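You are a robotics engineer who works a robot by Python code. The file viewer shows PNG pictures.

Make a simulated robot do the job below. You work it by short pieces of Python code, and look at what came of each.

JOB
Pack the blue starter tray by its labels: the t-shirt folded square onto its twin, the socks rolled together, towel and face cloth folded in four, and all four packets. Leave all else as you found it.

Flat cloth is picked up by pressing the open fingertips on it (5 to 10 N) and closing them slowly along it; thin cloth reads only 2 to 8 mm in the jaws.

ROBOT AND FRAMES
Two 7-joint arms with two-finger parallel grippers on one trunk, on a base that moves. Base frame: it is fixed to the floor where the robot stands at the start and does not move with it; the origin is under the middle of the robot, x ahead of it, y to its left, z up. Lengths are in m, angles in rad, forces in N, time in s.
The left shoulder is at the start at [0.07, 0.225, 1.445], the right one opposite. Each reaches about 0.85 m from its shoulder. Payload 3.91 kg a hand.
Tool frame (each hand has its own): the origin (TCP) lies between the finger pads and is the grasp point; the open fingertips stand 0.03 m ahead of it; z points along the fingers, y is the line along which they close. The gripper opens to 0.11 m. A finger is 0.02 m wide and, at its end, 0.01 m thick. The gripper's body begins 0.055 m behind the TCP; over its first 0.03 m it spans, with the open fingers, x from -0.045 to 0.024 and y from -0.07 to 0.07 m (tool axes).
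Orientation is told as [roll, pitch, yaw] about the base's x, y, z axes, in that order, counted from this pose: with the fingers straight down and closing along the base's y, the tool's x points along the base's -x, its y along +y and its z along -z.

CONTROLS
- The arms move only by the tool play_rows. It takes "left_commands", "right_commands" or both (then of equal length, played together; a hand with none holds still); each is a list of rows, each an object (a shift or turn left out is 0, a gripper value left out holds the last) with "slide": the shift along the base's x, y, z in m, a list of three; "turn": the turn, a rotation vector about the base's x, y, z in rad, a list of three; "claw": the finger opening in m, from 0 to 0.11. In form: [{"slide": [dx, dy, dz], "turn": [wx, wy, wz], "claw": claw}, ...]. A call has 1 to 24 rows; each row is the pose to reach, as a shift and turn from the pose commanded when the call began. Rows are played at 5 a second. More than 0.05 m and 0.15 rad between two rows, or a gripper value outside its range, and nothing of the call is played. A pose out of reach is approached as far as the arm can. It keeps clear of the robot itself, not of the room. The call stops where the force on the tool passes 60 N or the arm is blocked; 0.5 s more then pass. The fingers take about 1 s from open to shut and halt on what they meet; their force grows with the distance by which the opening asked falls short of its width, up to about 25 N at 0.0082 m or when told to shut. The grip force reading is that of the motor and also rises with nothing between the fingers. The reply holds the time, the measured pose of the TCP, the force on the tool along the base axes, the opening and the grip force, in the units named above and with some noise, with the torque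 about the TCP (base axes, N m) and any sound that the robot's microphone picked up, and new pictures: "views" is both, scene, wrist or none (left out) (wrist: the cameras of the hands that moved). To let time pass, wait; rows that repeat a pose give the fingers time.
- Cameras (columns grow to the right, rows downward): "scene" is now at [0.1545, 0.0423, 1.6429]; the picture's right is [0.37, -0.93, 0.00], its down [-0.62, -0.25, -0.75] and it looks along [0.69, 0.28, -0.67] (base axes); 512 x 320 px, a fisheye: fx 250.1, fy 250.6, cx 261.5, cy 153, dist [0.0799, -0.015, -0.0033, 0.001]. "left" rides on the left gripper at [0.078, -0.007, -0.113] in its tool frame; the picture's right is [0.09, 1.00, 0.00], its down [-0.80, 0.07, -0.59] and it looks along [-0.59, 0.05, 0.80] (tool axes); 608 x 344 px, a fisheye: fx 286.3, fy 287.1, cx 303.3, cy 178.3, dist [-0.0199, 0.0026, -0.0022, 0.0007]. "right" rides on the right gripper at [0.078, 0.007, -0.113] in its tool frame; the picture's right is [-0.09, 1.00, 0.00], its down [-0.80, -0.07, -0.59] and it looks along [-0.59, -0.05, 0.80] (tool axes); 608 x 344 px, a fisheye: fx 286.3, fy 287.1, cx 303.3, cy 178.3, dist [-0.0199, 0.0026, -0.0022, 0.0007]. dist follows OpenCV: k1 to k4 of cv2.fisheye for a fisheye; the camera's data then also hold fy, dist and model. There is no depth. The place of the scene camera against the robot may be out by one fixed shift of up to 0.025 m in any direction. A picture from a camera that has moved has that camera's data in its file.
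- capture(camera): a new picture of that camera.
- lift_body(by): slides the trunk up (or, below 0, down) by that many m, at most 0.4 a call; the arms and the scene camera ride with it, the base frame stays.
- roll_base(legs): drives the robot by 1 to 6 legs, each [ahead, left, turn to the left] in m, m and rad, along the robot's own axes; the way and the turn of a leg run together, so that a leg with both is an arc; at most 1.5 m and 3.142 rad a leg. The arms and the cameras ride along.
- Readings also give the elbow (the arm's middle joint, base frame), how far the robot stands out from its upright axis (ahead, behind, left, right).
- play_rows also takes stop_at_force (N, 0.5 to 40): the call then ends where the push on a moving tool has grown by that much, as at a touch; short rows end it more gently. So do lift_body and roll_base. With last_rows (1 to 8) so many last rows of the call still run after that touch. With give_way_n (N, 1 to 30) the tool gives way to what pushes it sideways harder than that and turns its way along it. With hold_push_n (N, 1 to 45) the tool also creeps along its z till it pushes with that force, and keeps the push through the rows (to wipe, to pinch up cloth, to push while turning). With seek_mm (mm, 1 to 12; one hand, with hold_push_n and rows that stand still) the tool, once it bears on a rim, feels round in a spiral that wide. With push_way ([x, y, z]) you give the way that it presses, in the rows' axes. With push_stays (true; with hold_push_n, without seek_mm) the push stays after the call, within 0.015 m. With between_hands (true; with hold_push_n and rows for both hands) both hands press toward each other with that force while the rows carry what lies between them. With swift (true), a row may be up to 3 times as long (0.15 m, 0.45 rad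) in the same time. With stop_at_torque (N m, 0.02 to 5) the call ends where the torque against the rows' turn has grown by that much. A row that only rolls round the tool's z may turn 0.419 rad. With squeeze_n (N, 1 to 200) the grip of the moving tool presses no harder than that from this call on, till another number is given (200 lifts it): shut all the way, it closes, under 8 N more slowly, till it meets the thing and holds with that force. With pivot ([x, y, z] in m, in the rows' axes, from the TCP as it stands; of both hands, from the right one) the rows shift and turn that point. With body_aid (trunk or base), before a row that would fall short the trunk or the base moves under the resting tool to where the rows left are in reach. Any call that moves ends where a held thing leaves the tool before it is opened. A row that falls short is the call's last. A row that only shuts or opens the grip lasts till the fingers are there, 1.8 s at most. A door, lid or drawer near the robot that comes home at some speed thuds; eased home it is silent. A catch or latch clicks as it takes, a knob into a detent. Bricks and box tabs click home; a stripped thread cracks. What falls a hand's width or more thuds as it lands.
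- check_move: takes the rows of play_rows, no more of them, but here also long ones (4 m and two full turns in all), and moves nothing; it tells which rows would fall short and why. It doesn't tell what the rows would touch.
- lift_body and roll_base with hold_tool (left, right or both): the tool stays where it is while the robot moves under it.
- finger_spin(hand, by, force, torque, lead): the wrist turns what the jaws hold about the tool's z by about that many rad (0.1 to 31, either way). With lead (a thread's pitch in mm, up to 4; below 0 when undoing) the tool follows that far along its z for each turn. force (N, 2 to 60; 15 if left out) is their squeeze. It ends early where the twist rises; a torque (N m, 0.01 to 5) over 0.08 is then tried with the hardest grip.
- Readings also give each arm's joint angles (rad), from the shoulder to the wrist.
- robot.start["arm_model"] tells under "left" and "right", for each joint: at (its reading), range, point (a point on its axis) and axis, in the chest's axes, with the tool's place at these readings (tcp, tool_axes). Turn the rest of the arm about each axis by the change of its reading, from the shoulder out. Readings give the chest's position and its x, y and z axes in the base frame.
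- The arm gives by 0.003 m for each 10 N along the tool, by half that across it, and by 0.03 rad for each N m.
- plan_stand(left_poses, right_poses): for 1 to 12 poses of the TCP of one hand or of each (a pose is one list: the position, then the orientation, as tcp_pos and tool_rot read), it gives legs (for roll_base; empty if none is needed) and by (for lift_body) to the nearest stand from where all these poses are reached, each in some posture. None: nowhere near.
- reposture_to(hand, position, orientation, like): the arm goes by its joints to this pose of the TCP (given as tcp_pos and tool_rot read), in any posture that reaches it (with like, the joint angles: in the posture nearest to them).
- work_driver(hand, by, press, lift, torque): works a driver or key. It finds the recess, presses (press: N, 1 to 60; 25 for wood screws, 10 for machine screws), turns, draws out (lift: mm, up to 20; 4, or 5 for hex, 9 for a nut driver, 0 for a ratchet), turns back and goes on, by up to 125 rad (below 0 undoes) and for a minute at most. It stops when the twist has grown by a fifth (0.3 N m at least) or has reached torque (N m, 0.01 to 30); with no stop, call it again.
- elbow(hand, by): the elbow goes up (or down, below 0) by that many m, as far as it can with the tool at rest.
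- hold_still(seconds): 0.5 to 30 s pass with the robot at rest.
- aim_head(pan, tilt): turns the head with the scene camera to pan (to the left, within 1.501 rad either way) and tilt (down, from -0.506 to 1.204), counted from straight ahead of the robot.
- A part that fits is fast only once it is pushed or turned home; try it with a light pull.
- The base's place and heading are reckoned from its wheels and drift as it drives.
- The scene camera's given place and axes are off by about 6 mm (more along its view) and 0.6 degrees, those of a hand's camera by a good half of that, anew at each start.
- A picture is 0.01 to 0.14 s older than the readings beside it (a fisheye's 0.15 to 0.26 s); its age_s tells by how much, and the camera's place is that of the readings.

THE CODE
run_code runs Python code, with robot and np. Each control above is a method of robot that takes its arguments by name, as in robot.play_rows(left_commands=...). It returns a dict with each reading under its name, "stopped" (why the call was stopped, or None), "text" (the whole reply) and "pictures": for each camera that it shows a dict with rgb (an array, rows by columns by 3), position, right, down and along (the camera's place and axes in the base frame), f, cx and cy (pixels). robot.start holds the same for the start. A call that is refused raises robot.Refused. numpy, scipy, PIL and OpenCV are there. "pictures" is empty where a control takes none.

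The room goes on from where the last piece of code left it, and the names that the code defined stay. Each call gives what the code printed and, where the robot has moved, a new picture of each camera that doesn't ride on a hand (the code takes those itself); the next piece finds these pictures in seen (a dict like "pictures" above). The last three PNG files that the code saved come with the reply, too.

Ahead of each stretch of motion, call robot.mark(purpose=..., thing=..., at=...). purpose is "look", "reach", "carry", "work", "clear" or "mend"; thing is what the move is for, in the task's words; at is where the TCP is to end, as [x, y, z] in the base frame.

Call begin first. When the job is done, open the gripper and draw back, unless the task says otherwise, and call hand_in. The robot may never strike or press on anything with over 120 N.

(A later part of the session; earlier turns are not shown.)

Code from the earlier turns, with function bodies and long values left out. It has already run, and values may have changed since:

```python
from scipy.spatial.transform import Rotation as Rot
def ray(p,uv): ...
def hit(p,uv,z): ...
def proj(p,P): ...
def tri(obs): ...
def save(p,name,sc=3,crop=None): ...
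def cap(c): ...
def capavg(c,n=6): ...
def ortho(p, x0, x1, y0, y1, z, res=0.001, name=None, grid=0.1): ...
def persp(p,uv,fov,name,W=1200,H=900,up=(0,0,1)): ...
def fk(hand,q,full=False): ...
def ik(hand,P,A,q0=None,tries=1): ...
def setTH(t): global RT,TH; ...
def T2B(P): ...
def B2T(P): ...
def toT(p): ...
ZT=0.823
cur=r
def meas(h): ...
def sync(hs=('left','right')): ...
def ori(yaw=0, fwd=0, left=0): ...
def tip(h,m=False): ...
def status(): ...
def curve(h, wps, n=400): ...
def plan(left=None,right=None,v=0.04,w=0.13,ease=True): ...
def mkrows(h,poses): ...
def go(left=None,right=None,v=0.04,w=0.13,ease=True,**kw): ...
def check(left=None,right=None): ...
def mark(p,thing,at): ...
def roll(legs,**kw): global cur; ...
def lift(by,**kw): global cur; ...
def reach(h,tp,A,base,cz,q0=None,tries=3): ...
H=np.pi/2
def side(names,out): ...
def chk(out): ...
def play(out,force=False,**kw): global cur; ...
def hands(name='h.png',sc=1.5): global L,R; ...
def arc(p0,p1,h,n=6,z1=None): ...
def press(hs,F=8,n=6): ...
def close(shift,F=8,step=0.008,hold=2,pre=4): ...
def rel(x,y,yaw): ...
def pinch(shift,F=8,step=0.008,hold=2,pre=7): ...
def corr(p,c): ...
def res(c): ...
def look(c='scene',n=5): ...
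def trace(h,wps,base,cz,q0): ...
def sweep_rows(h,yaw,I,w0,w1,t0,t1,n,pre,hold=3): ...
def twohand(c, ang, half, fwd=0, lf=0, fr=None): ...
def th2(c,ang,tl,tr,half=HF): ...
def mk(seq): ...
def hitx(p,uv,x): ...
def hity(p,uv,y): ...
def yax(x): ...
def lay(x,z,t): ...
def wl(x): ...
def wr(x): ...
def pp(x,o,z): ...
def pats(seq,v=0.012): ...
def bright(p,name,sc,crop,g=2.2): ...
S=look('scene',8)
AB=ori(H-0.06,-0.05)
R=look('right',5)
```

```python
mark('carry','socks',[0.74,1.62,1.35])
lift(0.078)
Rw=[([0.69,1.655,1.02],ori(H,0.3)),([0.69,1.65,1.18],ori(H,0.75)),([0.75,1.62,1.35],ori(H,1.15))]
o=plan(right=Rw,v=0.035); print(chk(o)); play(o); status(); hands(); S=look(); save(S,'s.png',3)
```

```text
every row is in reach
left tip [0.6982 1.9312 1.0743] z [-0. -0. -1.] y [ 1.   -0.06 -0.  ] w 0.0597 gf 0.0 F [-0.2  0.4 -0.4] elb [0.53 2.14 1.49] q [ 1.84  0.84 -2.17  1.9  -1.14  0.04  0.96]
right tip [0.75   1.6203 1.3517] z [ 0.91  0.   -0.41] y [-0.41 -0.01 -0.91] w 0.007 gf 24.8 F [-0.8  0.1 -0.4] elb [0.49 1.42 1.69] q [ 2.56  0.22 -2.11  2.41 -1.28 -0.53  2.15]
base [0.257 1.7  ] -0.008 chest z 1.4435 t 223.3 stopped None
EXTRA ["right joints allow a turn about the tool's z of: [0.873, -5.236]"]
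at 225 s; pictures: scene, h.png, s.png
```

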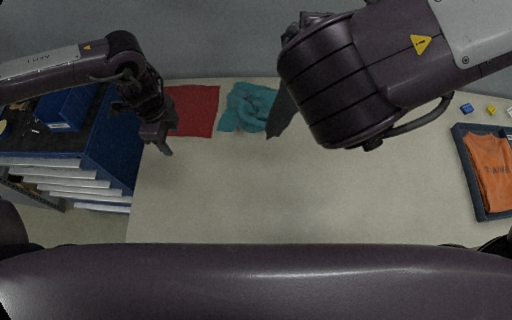

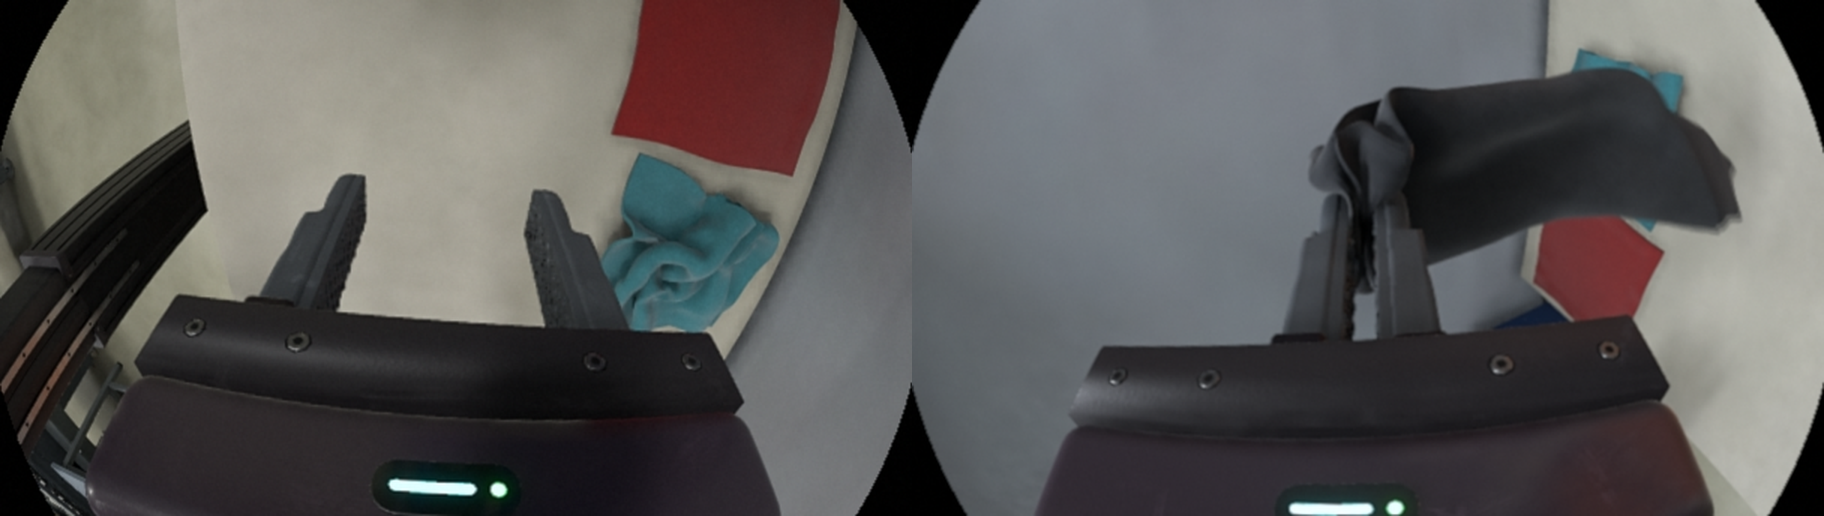

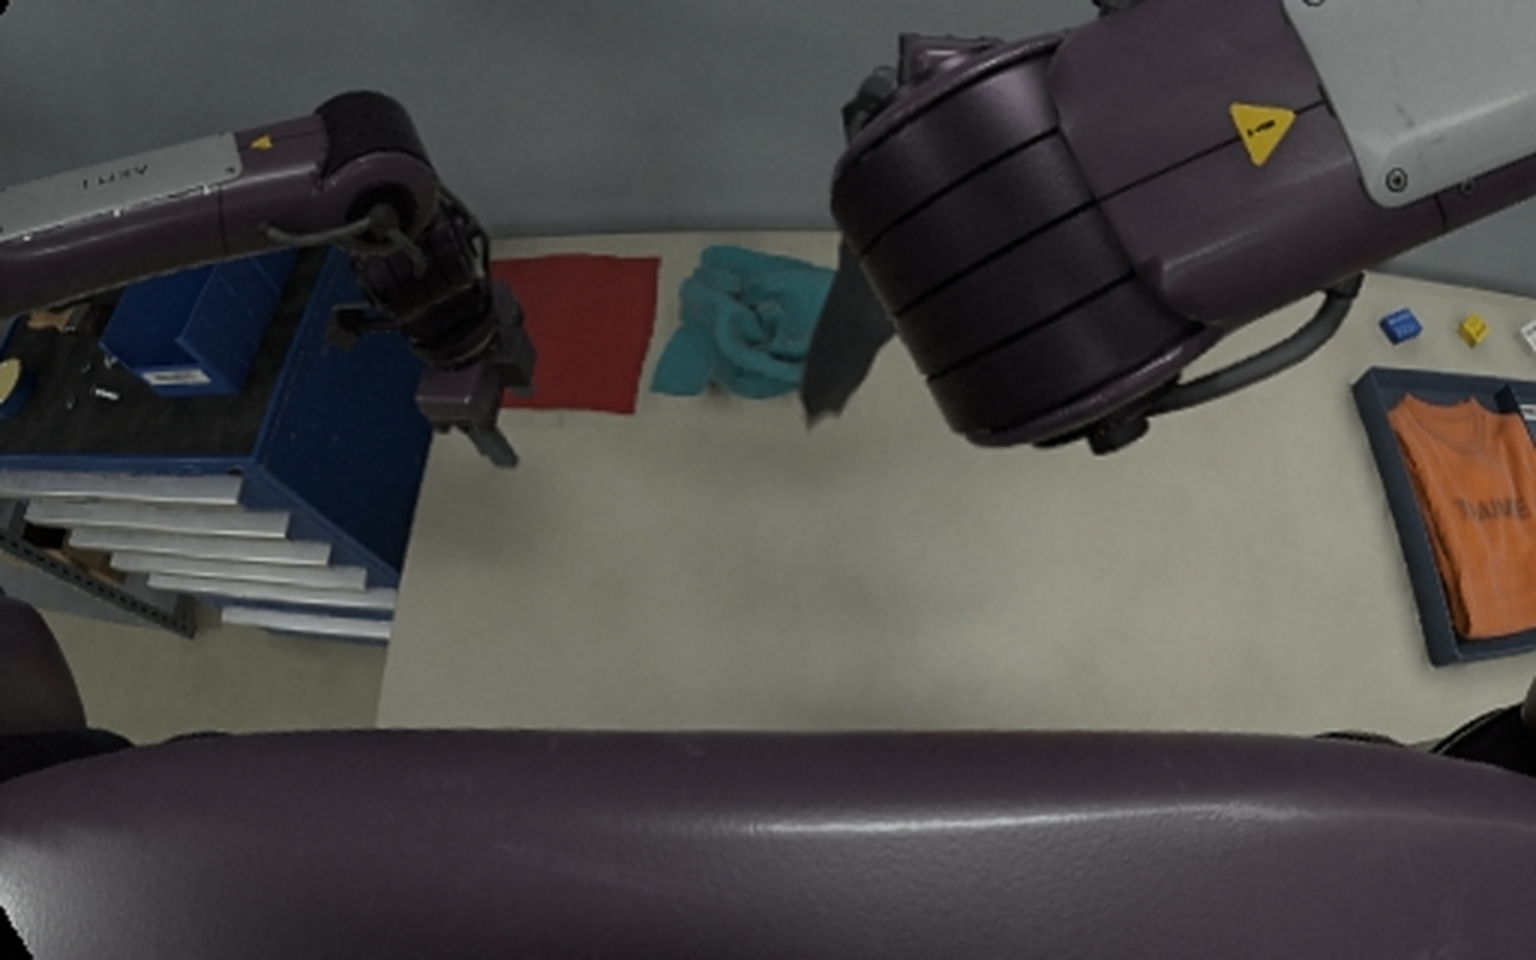

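```python
print(tri([(S,(270,142.5)),(R,(552,145))]))
print(hitx(S,[(805/3,400/3),(838/3,416/3),(885/3,345/3),(815/3,330/3),(845/3,240/3)],0.755))
bright(S,'s.png',8,(245,40,325,160),2.0)
def spin(alpha,phi,az=0.0):
    A=Rot.from_rotvec([0,0,az]).as_matrix()@ori(-H,0,-(H-alpha))
    return A@Rot.from_rotvec([0,0,phi]).as_matrix()
def rawchk(h,poses):
    # long rows; turns given as accumulated from the commanded pose
    rows=mkrows(h,[(np.array(p)-0.03*A[:,2],A,None) for p,A in poses])[0]
    return robot.check_move(**{h+'_commands':rows})['text']
for phi0,sg in ((np.pi,-1),(-np.pi,1),(0,1),(0,-1)):
    pre=[([0.72,1.80,1.03],spin(0.9,phi0/3)),([0.73,1.75,1.02],spin(0.6,phi0*2/3)),([0.74,1.66,1.0],spin(0.4,phi0))]
    tw=[([0.72,1.68,1.15],spin(0.1,phi0+sg*0.5*i)) for i in range(0,19)]
    try: print(phi0,sg,rawchk('left',pre+tw)[:260])
    except robot.Refused as e: print('ref',e)
```

```text
(array([0.6995, 1.6778, 1.0557]), [array([0.4, 0.6]), array([-1.2,  0.3])])
[[0.755  1.6805 1.0123]
 [0.755  1.6471 0.9817]
 [0.755  1.6153 1.1019]
 [0.755  1.6756 1.1229]
 [0.755  1.6587 1.2296]]
3.141592653589793 -1 every row is in reach
-3.141592653589793 1 left hand would fall short: row 17 (row 17: joint 5, 7 at its end (1 is at the shoulder); short by 0.001 m and 0.087 rad; another posture of the arm reaches the last pose; with body_aid the robot looks for a place from which the rows are in reach)
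0 1 every row is in reach
0 -1 left hand would fall short: row 10, 11 (row 10: joint 5, 7 at its end (1 is at the shoulder); short by 0.001 m and 0.175 rad; another posture of the arm reaches the last pose; with body_aid the robot looks for a place from which the rows are in reach)
at 227 s; pictures: scene, s.png
```

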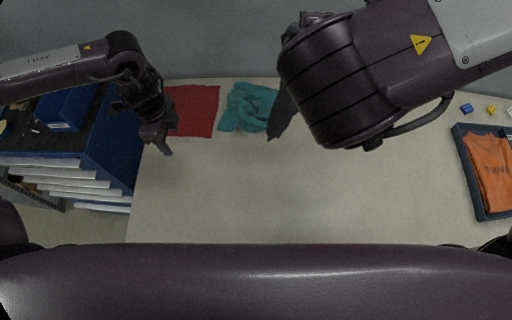

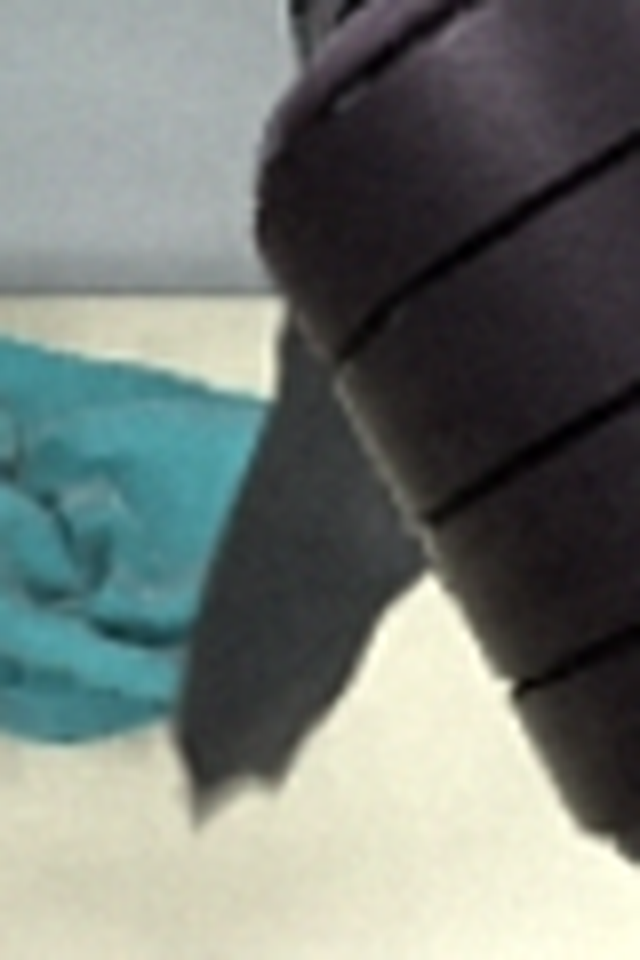

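```python
base=(0.257,1.70,-0.008); cz=1.4435
def track(h,poses,q0):
    q=np.array(q0); out=[]
    for p,A in poses:
        Rb=Rot.from_rotvec([0,0,base[2]]).as_matrix()
        P=Rb.T@(np.array(p)-0.03*A[:,2]-np.array([base[0],base[1],cz]))-[0.004,0,0]
        q,e=ik(h,P,Rb.T@A,q,1); out.append((q.copy(),e,Rb@fk(h,q,True)[2][3]+[base[0],base[1],cz]))
    return out
for phi0,sg in ((np.pi,-1),(-np.pi,1),(0,1),(0,-1)):
    pre=[(np.array([0.70,1.93,1.07])*(1-k)+k*np.array([0.73,1.66,1.03]),spin(H*(1-k)+0.35*k,phi0*k)) for k in np.linspace(0,1,12)]
    tw=[([0.72,1.68,1.15],spin(0.1,phi0+sg*0.25*i)) for i in range(0,40)]
    o=track('left',pre+tw,cur['left_joint angles'])
    print(phi0,sg,'start',np.round(o[11][0],2),round(o[11][1],3))
    for i in range(0,40,4):
        q,e,el=o[12+i]
        print('   ',0.25*i,np.round(q,2),round(e,3),np.round(el,2))
        if e>0.02: break
```

```text
3.141592653589793 -1 start [ 1.31  0.53 -2.33  1.39  0.43  0.57 -1.91] 0.0
    0.0 [ 1.41  0.75 -2.26  1.63  0.54  0.68 -1.86] 0.0 [0.55 2.11 1.4 ]
    1.0 [ 1.29  0.82 -2.05  1.65  0.33  0.71 -0.98] 0.0 [0.53 2.13 1.38]
    2.0 [ 1.16  0.86 -1.85  1.66  0.14  0.73 -0.09] 0.0 [0.52 2.14 1.36]
    3.0 [ 1.02  0.88 -1.64  1.66 -0.05  0.73  0.8 ] 0.0 [0.5  2.14 1.34]
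    4.0 [ 0.88  0.87 -1.43  1.65 -0.23  0.72  1.7 ] 0.0 [0.49 2.14 1.31]
    5.0 [ 0.75  0.84 -1.22  1.64 -0.41  0.7   2.59] 0.0 [0.48 2.13 1.29]
    6.0 [ 0.31  0.29 -0.19  1.4  -1.44  0.23  2.97] 0.012 [0.43 2.   1.18]
    7.0 [ 0.98  0.07 -1.94  0.25 -1.44  1.98  2.97] 0.164 [0.57 1.92 1.27]
-3.141592653589793 1 start [ 0.36  0.13 -0.15  1.07 -1.44 -0.14  2.97] 0.014
    0.0 [ 0.41  0.28 -0.3   1.13 -1.44  0.37  2.97] 0.065 [0.46 2.   1.19]
0 1 start [ 1.08  0.66 -1.85  1.42 -0.06  0.61  0.89] 0.0
    0.0 [ 1.08  0.87 -1.73  1.66  0.04  0.73  0.99] 0.0 [0.51 2.14 1.34]
    1.0 [ 1.22  0.84 -1.94  1.65  0.22  0.72  0.1 ] 0.0 [0.52 2.13 1.36]
    2.0 [ 1.34  0.79 -2.15  1.64  0.42  0.7  -0.78] 0.0 [0.54 2.12 1.38]
    3.0 [ 1.46  0.71 -2.35  1.62  0.63  0.65 -1.66] 0.0 [0.56 2.11 1.4 ]
    4.0 [ 1.54  0.62 -2.53  1.59  0.83  0.59 -2.55] 0.0 [0.58 2.09 1.42]
    5.0 [ 1.29  0.38 -2.54  0.97  1.36  0.76 -2.97] 0.073 [0.59 2.02 1.35]
0 -1 start [ 1.08  0.66 -1.85  1.42 -0.06  0.61  0.89] 0.0
    0.0 [ 1.08  0.87 -1.73  1.66  0.04  0.73  0.99] 0.0 [0.51 2.14 1.34]
    1.0 [ 0.95  0.88 -1.52  1.66 -0.14  0.72  1.89] 0.0 [0.5  2.14 1.32]
    2.0 [ 0.81  0.86 -1.32  1.65 -0.32  0.71  2.78] 0.0 [0.48 2.14 1.3 ]
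    3.0 [ 0.35  0.28 -0.23  1.28 -1.44  0.29  2.97] 0.039 [0.44 2.   1.18]
at 227 s; pictures: none, as the robot has not moved
```

```python
mark('reach','socks',[0.74,1.65,1.02])
Lw=[([0.705,1.90,1.07],spin(1.2,np.pi/3),0.06),([0.72,1.85,1.06],spin(0.8,2*np.pi/3),0.06),([0.735,1.79,1.05],spin(0.4,np.pi-0.001),0.06)]
go(left=Lw,w=0.14); status(); hands(); S=look(); save(S,'s.png',3)
```

```text
left tip [0.734  1.7892 1.0502] z [-0.01 -0.92 -0.39] y [-1.    0.01 -0.  ] w 0.0597 gf 0.1 F [-2.5  2.4  0.1] elb [0.52 2.14 1.39] q [ 1.35  0.89 -2.18  1.5   0.09  0.79 -2.17]
right tip [0.7499 1.6203 1.3508] z [ 0.91  0.   -0.41] y [-0.41 -0.01 -0.91] w 0.007 gf 25.0 F [ 0.2 -2.  -0.7] elb [0.49 1.42 1.68] q [ 2.56  0.22 -2.11  2.41 -1.28 -0.53  2.15]
base [0.257 1.7  ] -0.008 chest z 1.4426 t 233.3 stopped None
EXTRA ["left joints allow a turn about the tool's z of: [1.047, -6.109]"]
at 235 s; pictures: scene, h.png, s.png
```

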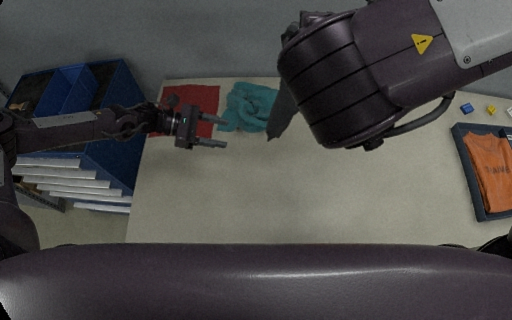

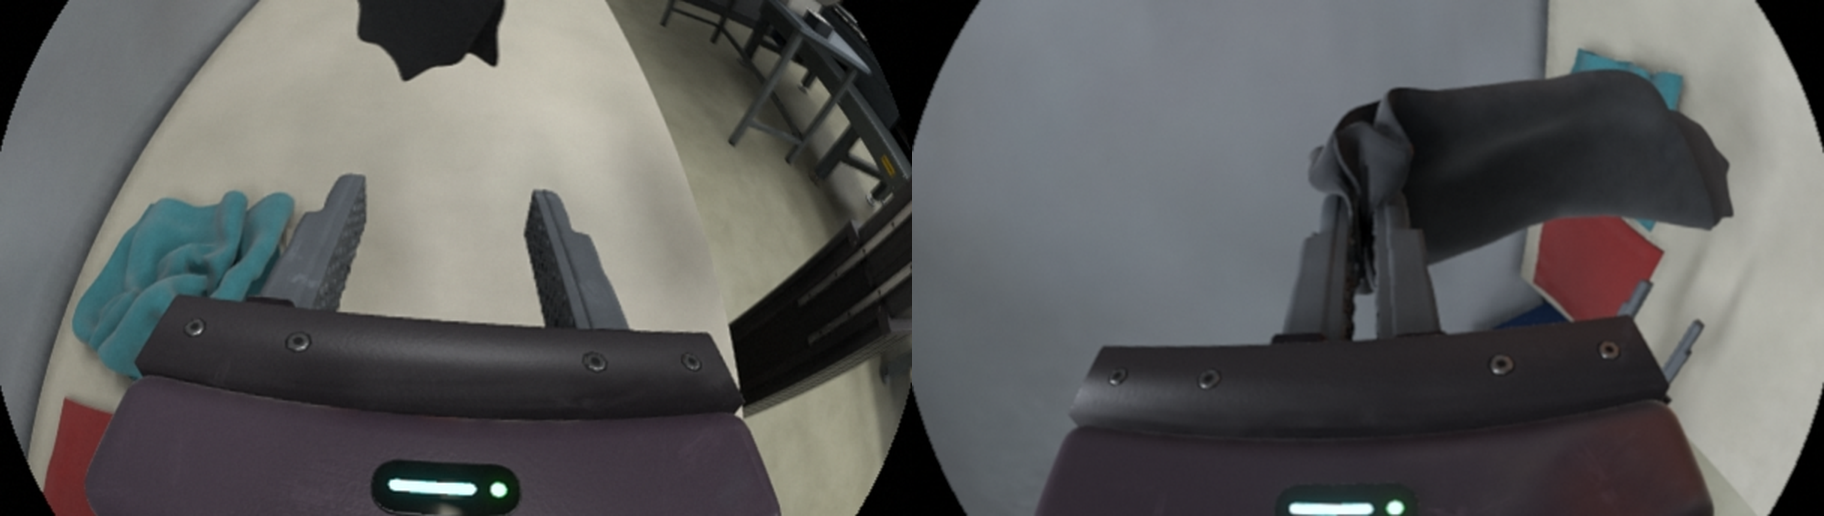

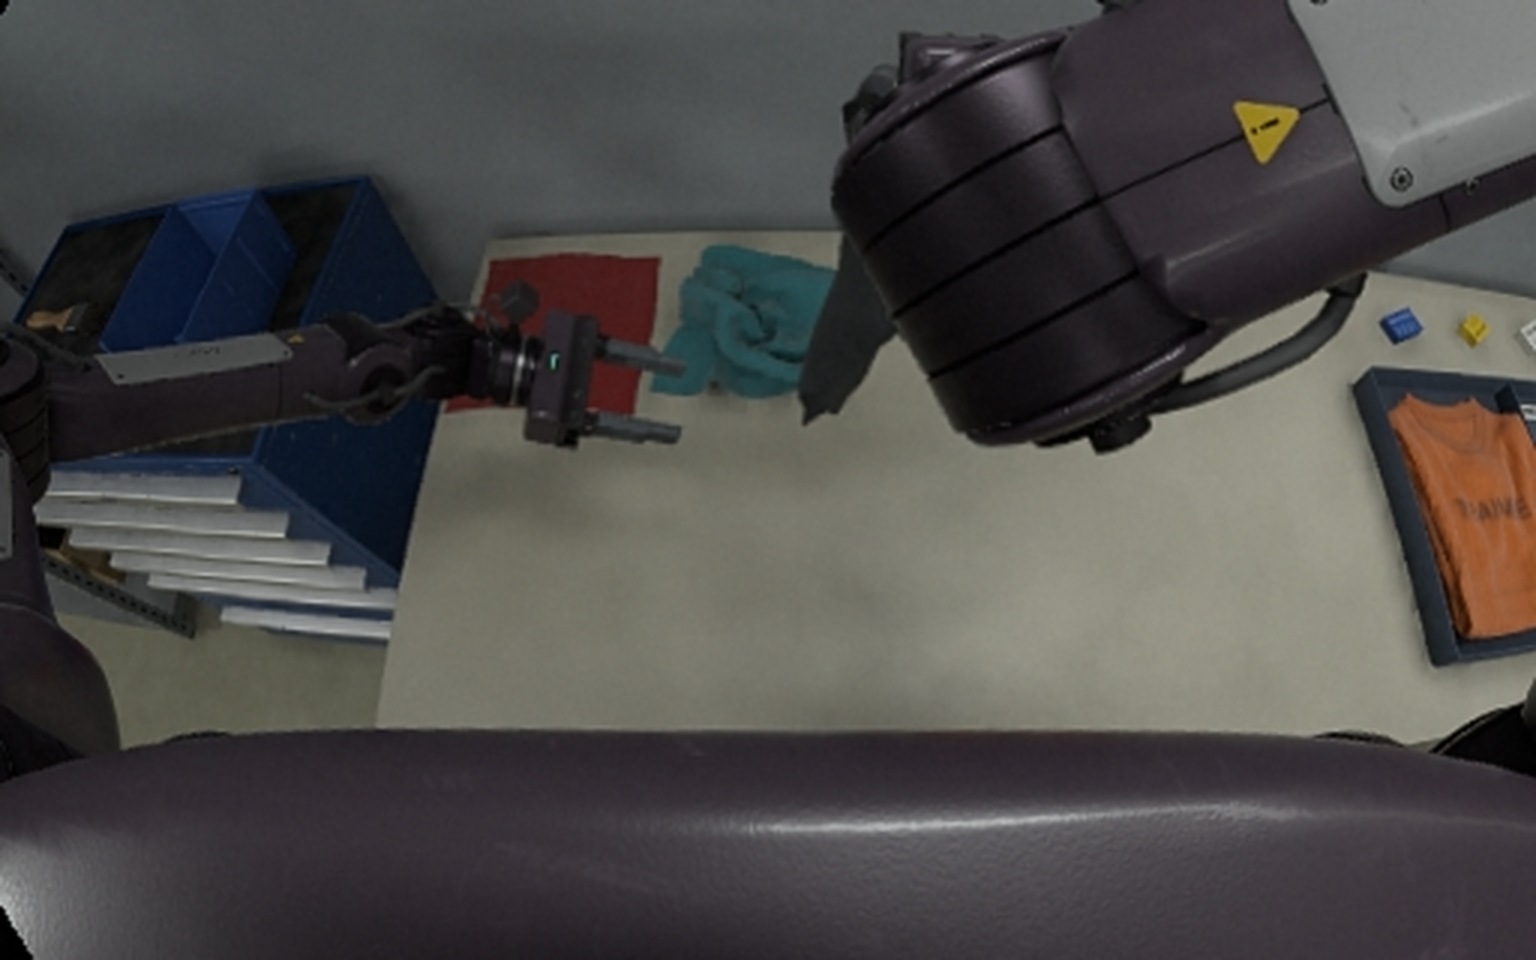

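```python
L=look('left',6);R=look('right',6);S=look('scene',8)
bright(L,'a.png',5,(220,0,350,100),2.5); bright(R,'b.png',5,(450,30,580,180),2.0); bright(S,'c.png',10,(255,95,305,150),2.2); side(['a.png','b.png','c.png'],'h.png')
for nm,uv in (('L1',(270,53)),('L2',(331,44)),('L3',(310,38)),('L4',(240,24))):
    d=ray(L,uv)[0]; o=L['position']
    print(nm,[(np.round(o+d*t,3).tolist(),proj(S,o+d*t)[0].round(0).tolist(),proj(R,o+d*t)[0].round(0).tolist()) for t in (0.24,0.27,0.30)])
```

```text
L1 [([0.766, 1.695, 1.043], [263.0, 124.0], [511.0, 131.0]), ([0.768, 1.67, 1.026], [272.0, 127.0], [519.0, 111.0]), ([0.771, 1.645, 1.009], [280.0, 129.0], [525.0, 93.0])]
L2 [([0.717, 1.689, 1.053], [266.0, 138.0], [538.0, 145.0]), ([0.714, 1.663, 1.037], [276.0, 142.0], [550.0, 126.0]), ([0.71, 1.638, 1.022], [285.0, 145.0], [560.0, 107.0])]
L3 [([0.734, 1.686, 1.055], [267.0, 131.0], [527.0, 137.0]), ([0.733, 1.66, 1.04], [276.0, 135.0], [538.0, 117.0]), ([0.732, 1.634, 1.024], [285.0, 138.0], [547.0, 98.0])]
L4 [([0.791, 1.685, 1.065], [267.0, 112.0], [491.0, 119.0]), ([0.797, 1.66, 1.051], [276.0, 113.0], [496.0, 98.0]), ([0.803, 1.634, 1.037], [285.0, 114.0], [500.0, 78.0])]
at 239 s; pictures: h.png
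```

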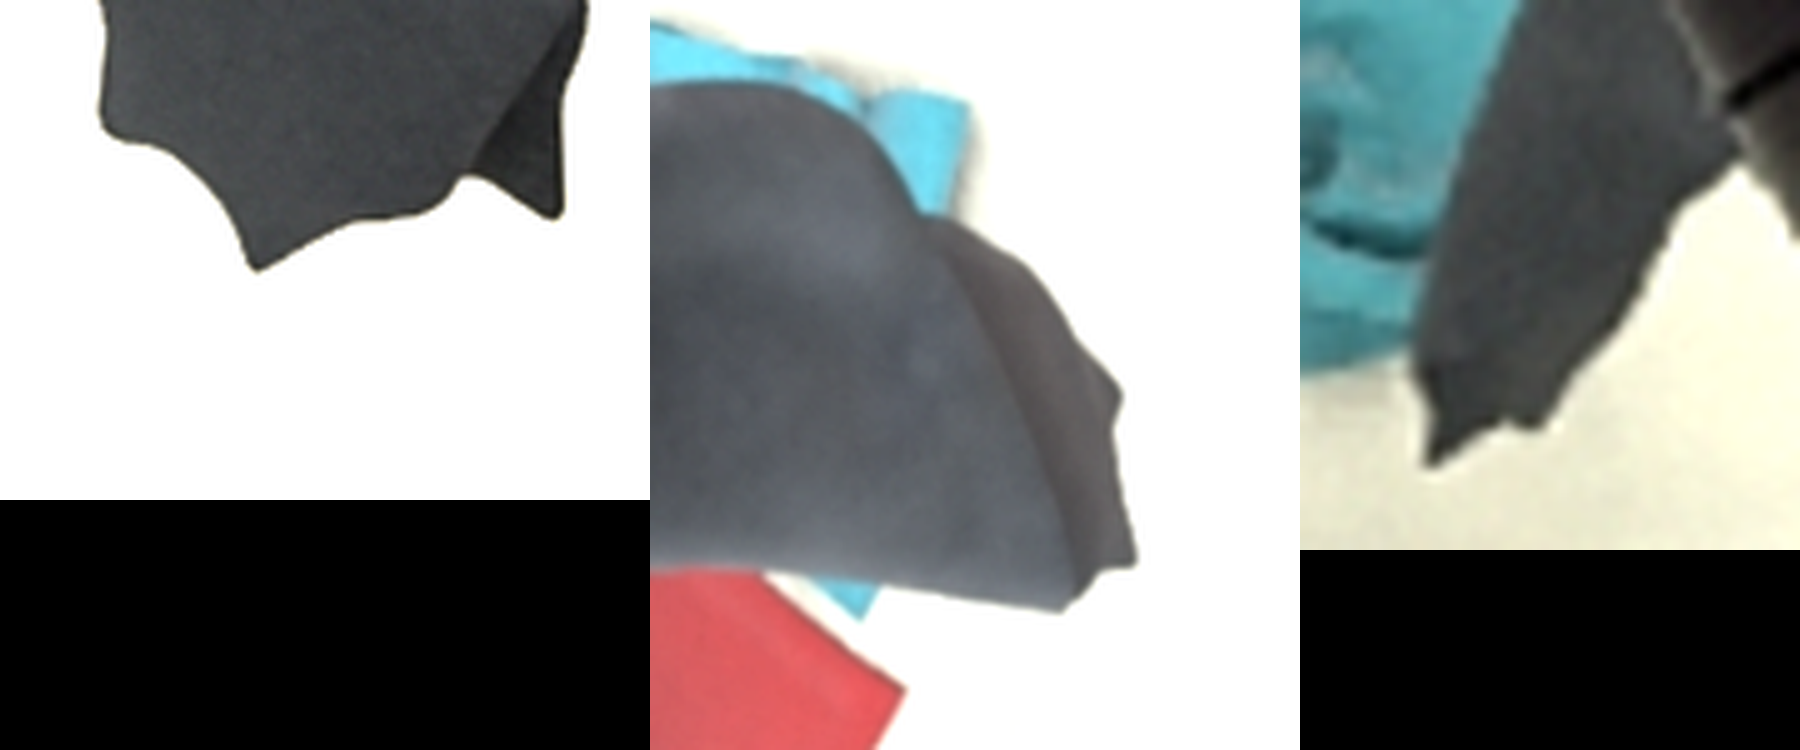

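```python
go(left=[([0.745,1.78,1.24],spin(0.15,np.pi-0.001),0.09)]); status()
L=look('left',5); bright(L,'l.png',2.5,(100,0,508,240),2.0)
```

```text
left tip [0.7442 1.7793 1.2399] z [-0.01 -0.99 -0.15] y [-1.    0.01 -0.  ] w 0.0897 gf 0.0 F [-1.7 -0.7  2.1] elb [0.48 2.18 1.43] q [ 1.53  1.11 -2.    1.76  0.08  0.9  -1.94]
right tip [0.75   1.6202 1.3508] z [ 0.91  0.   -0.41] y [-0.41 -0.01 -0.91] w 0.007 gf 24.9 F [-1.6 -1.5 -1. ] elb [0.5  1.42 1.69] q [ 2.56  0.22 -2.11  2.41 -1.28 -0.54  2.15]
base [0.257 1.7  ] -0.008 chest z 1.4443 t 243.1 stopped None
EXTRA ["left joints allow a turn about the tool's z of: [1.222, -5.585]"]
at 244 s; pictures: scene, l.png
```

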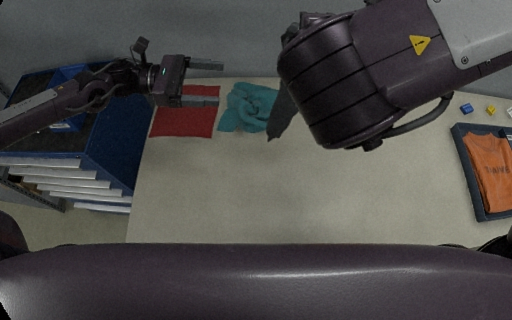

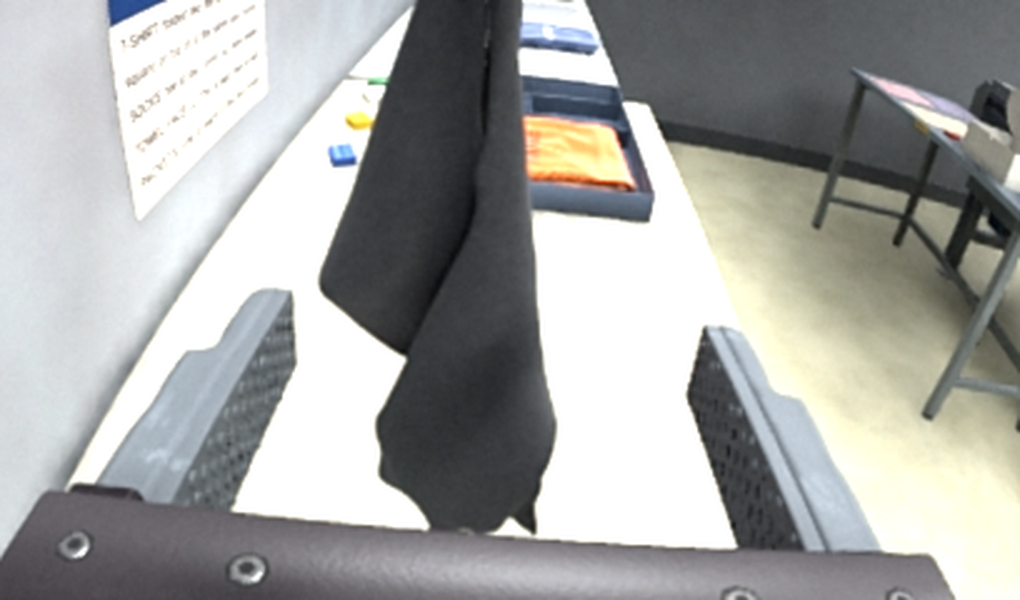

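```python
P0=np.pi-0.001
go(left=[([0.765,1.68,1.24],spin(0.15,P0),0.09),([0.765,1.605,1.235],spin(0.15,P0),0.09)],v=0.03)
go(left=[([0.752,1.605,1.225],spin(0.17,P0),0.016),([0.752,1.605,1.16],spin(0.3,P0),0.016),([0.752,1.63,1.09],spin(0.5,P0),0.016)],v=0.02)
status(); L=look('left',5); bright(L,'a.png',2.5,(150,0,458,260),2.0); S=look(); bright(S,'b.png',5,(200,40,330,170),1.8); R=look('right'); bright(R,'c.png',2.5,(400,20,608,280),1.8); side(['a.png','b.png','c.png'],'h.png')
```

```text
left tip [0.7512 1.6295 1.0901] z [-0.   -0.88 -0.47] y [-1.  0.  0.] w 0.016 gf 0.0 F [-0.5  0.2  1.4] elb [0.58 2.07 1.4 ] q [ 1.43  0.58 -2.08  1.56 -0.04  0.45 -1.98]
right tip [0.7502 1.6194 1.3508] z [ 0.91  0.   -0.41] y [-0.41 -0.01 -0.91] w 0.007 gf 25.3 F [-0.6 -1.1 -1. ] elb [0.49 1.42 1.69] q [ 2.56  0.22 -2.11  2.41 -1.28 -0.53  2.15]
base [0.257 1.7  ] -0.008 chest z 1.4433 t 250.9 stopped None
EXTRA ["left joints allow a turn about the tool's z of: [1.222, -5.76]"]
at 253 s; pictures: scene, h.png
```

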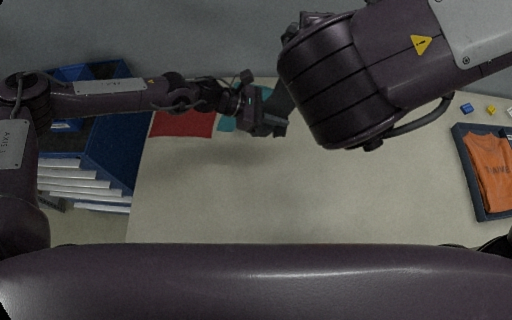

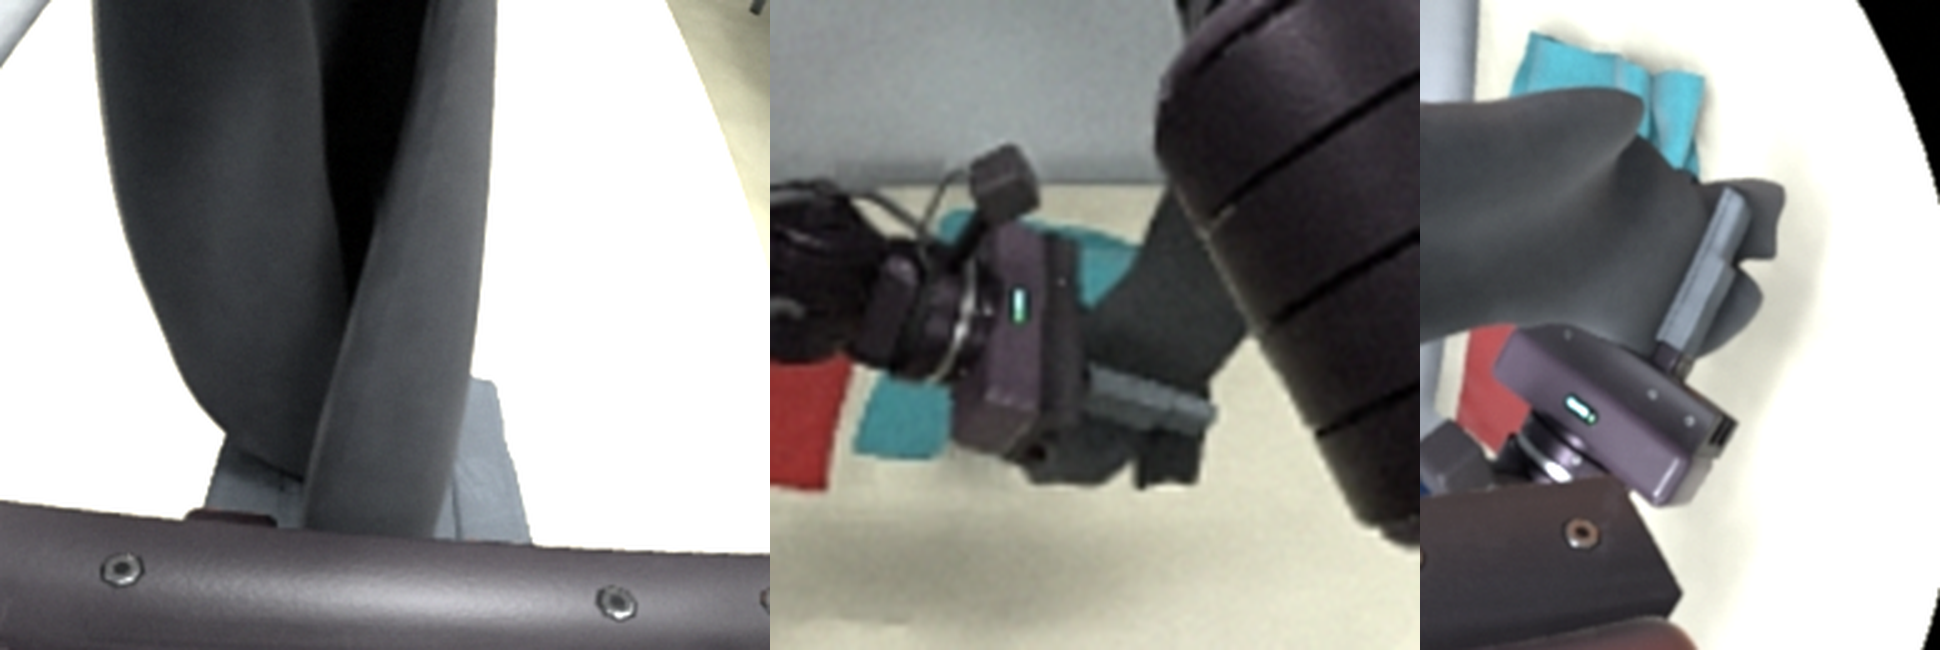

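```python
def views3():
    global L,R,S
    L=look('left',4); bright(L,'a.png',2.2,(150,0,458,260),2.0); S=look(); bright(S,'b.png',5,(215,50,335,170),1.8); R=look('right',4); bright(R,'c.png',2.5,(400,20,608,260),1.8); side(['a.png','b.png','c.png'],'h.png')
go(left=[([0.752,1.625,1.085],spin(0.45,P0),0.026),([0.752,1.59,1.075],spin(0.35,P0),0.026)],v=0.012)
status(); views3()
```

```text
left tip [0.7519 1.589  1.0754] z [-0.   -0.94 -0.34] y [-1.  0.  0.] w 0.0261 gf 0.0 F [-0.1  1.4  0.2] elb [0.59 2.05 1.35] q [ 1.27  0.48 -2.01  1.42  0.1   0.51 -2.  ]
right tip [0.7502 1.619  1.3507] z [ 0.91  0.   -0.41] y [-0.41 -0.   -0.91] w 0.007 gf 24.9 F [-0.6 -0.9 -0.9] elb [0.49 1.42 1.69] q [ 2.56  0.22 -2.11  2.41 -1.28 -0.53  2.15]
base [0.257 1.7  ] -0.006 chest z 1.4433 t 256.0 stopped None
EXTRA ["left joints allow a turn about the tool's z of: [1.396, -6.109]"]
at 258 s; pictures: scene, h.png
```

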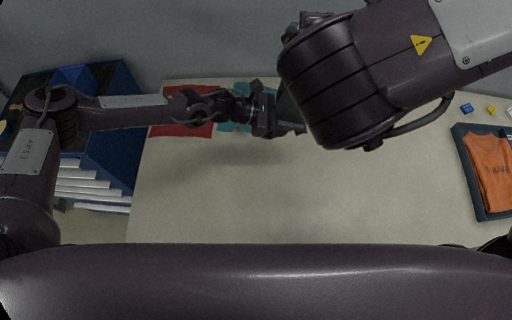

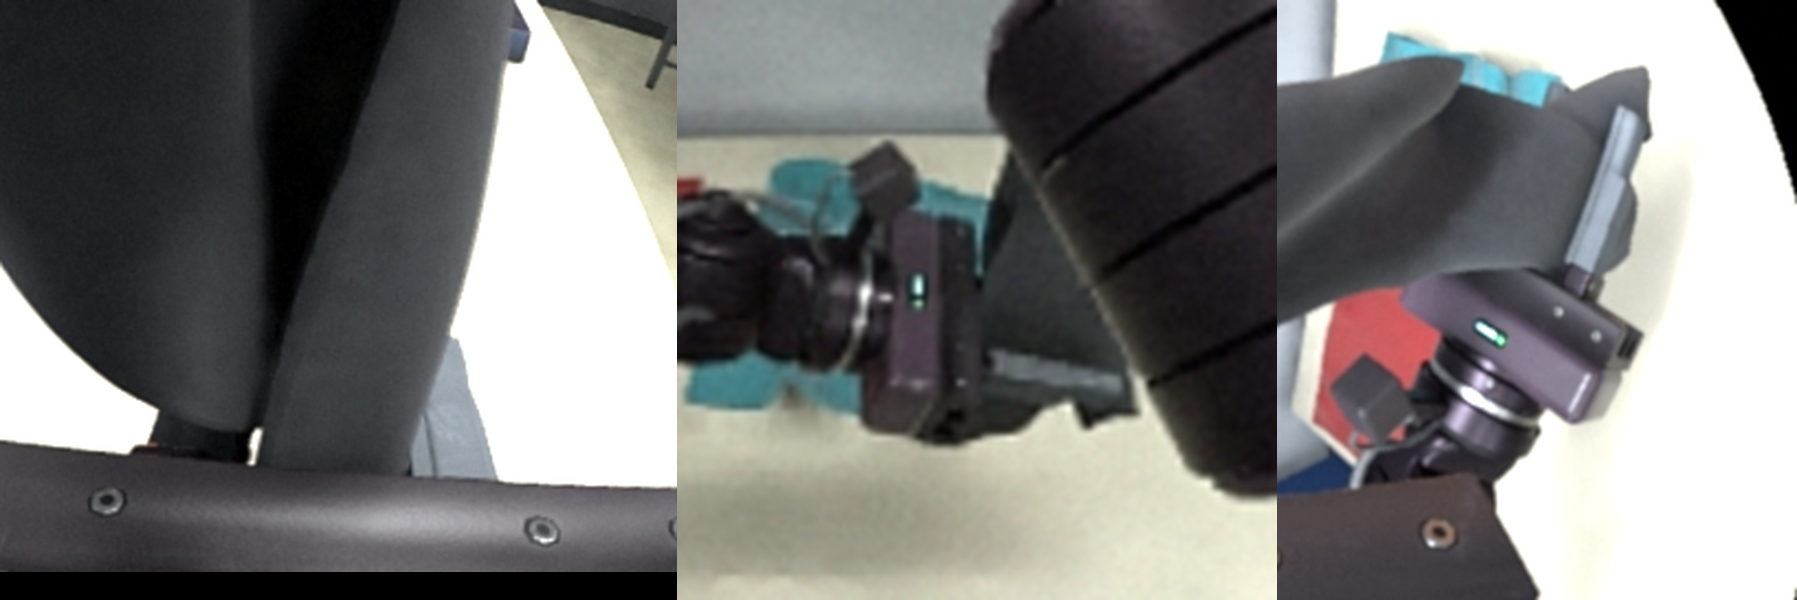

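```python
import inspect, time
status()
views3()
```

```text
left tip [0.7519 1.589  1.0754] z [-0.   -0.94 -0.34] y [-1.  0.  0.] w 0.0261 gf 0.0 F [-0.1  1.4  0.2] elb [0.59 2.05 1.35] q [ 1.27  0.48 -2.01  1.42  0.1   0.51 -2.  ]
right tip [0.7502 1.619  1.3507] z [ 0.91  0.   -0.41] y [-0.41 -0.   -0.91] w 0.007 gf 24.9 F [-0.6 -0.9 -0.9] elb [0.49 1.42 1.69] q [ 2.56  0.22 -2.11  2.41 -1.28 -0.53  2.15]
base [0.257 1.7  ] -0.006 chest z 1.4433 t 256.0 stopped None
EXTRA ["left joints allow a turn about the tool's z of: [1.396, -6.109]"]
at 261 s; pictures: h.png
```

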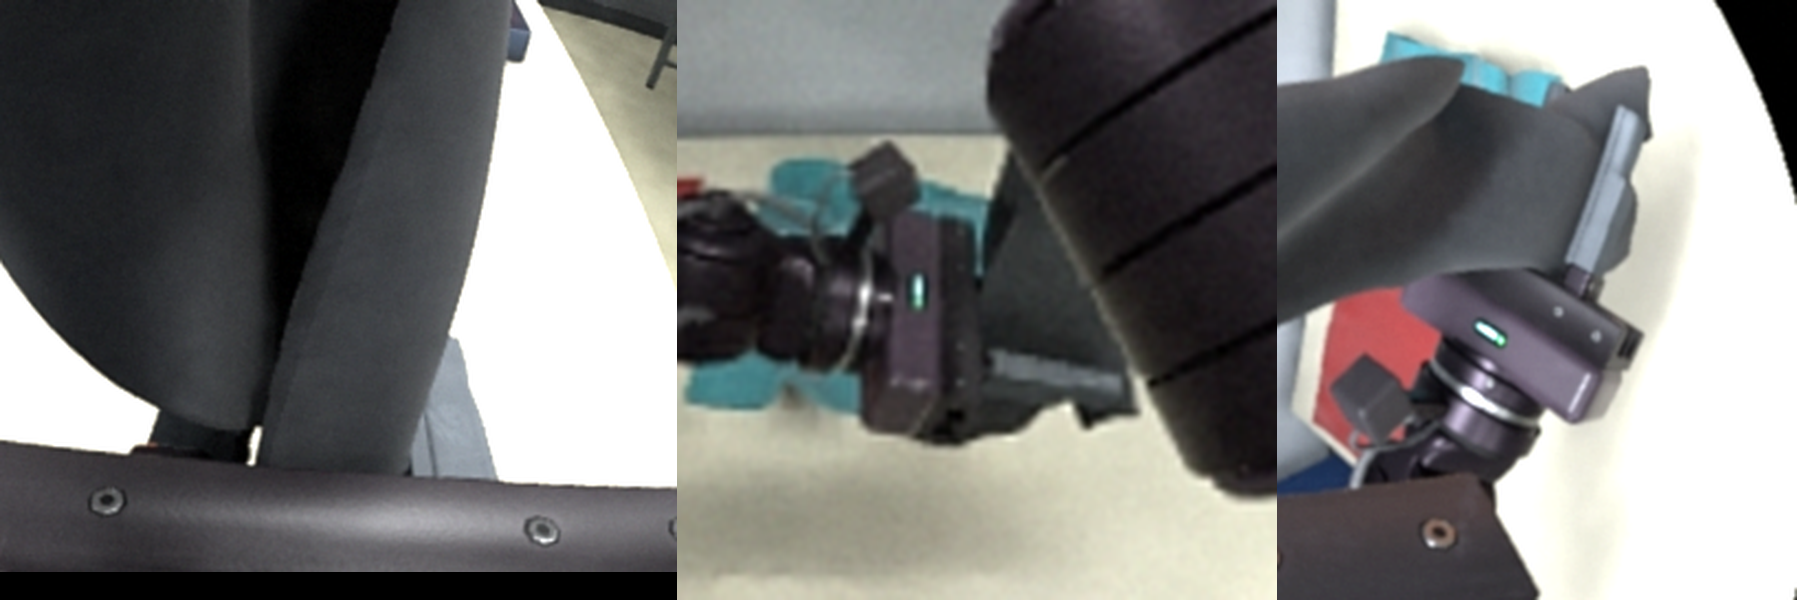

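```python
bright(R,'r.png',2.2,(0,0,608,344),1.6); bright(S,'s.png',2.5,(0,0,512,320),1.5); bright(L,'l.png',2.2,(0,0,608,344),2.0)
print(R['position'],R['along'],R['right'],R['down'])
```

```text
[0.6175 1.5405 1.403 ] [ 0.751   0.5956 -0.2851] [-0.4098  0.0817 -0.9085] [-0.5178  0.7991  0.3055]
at 261 s; pictures: r.png, s.png, l.png
```

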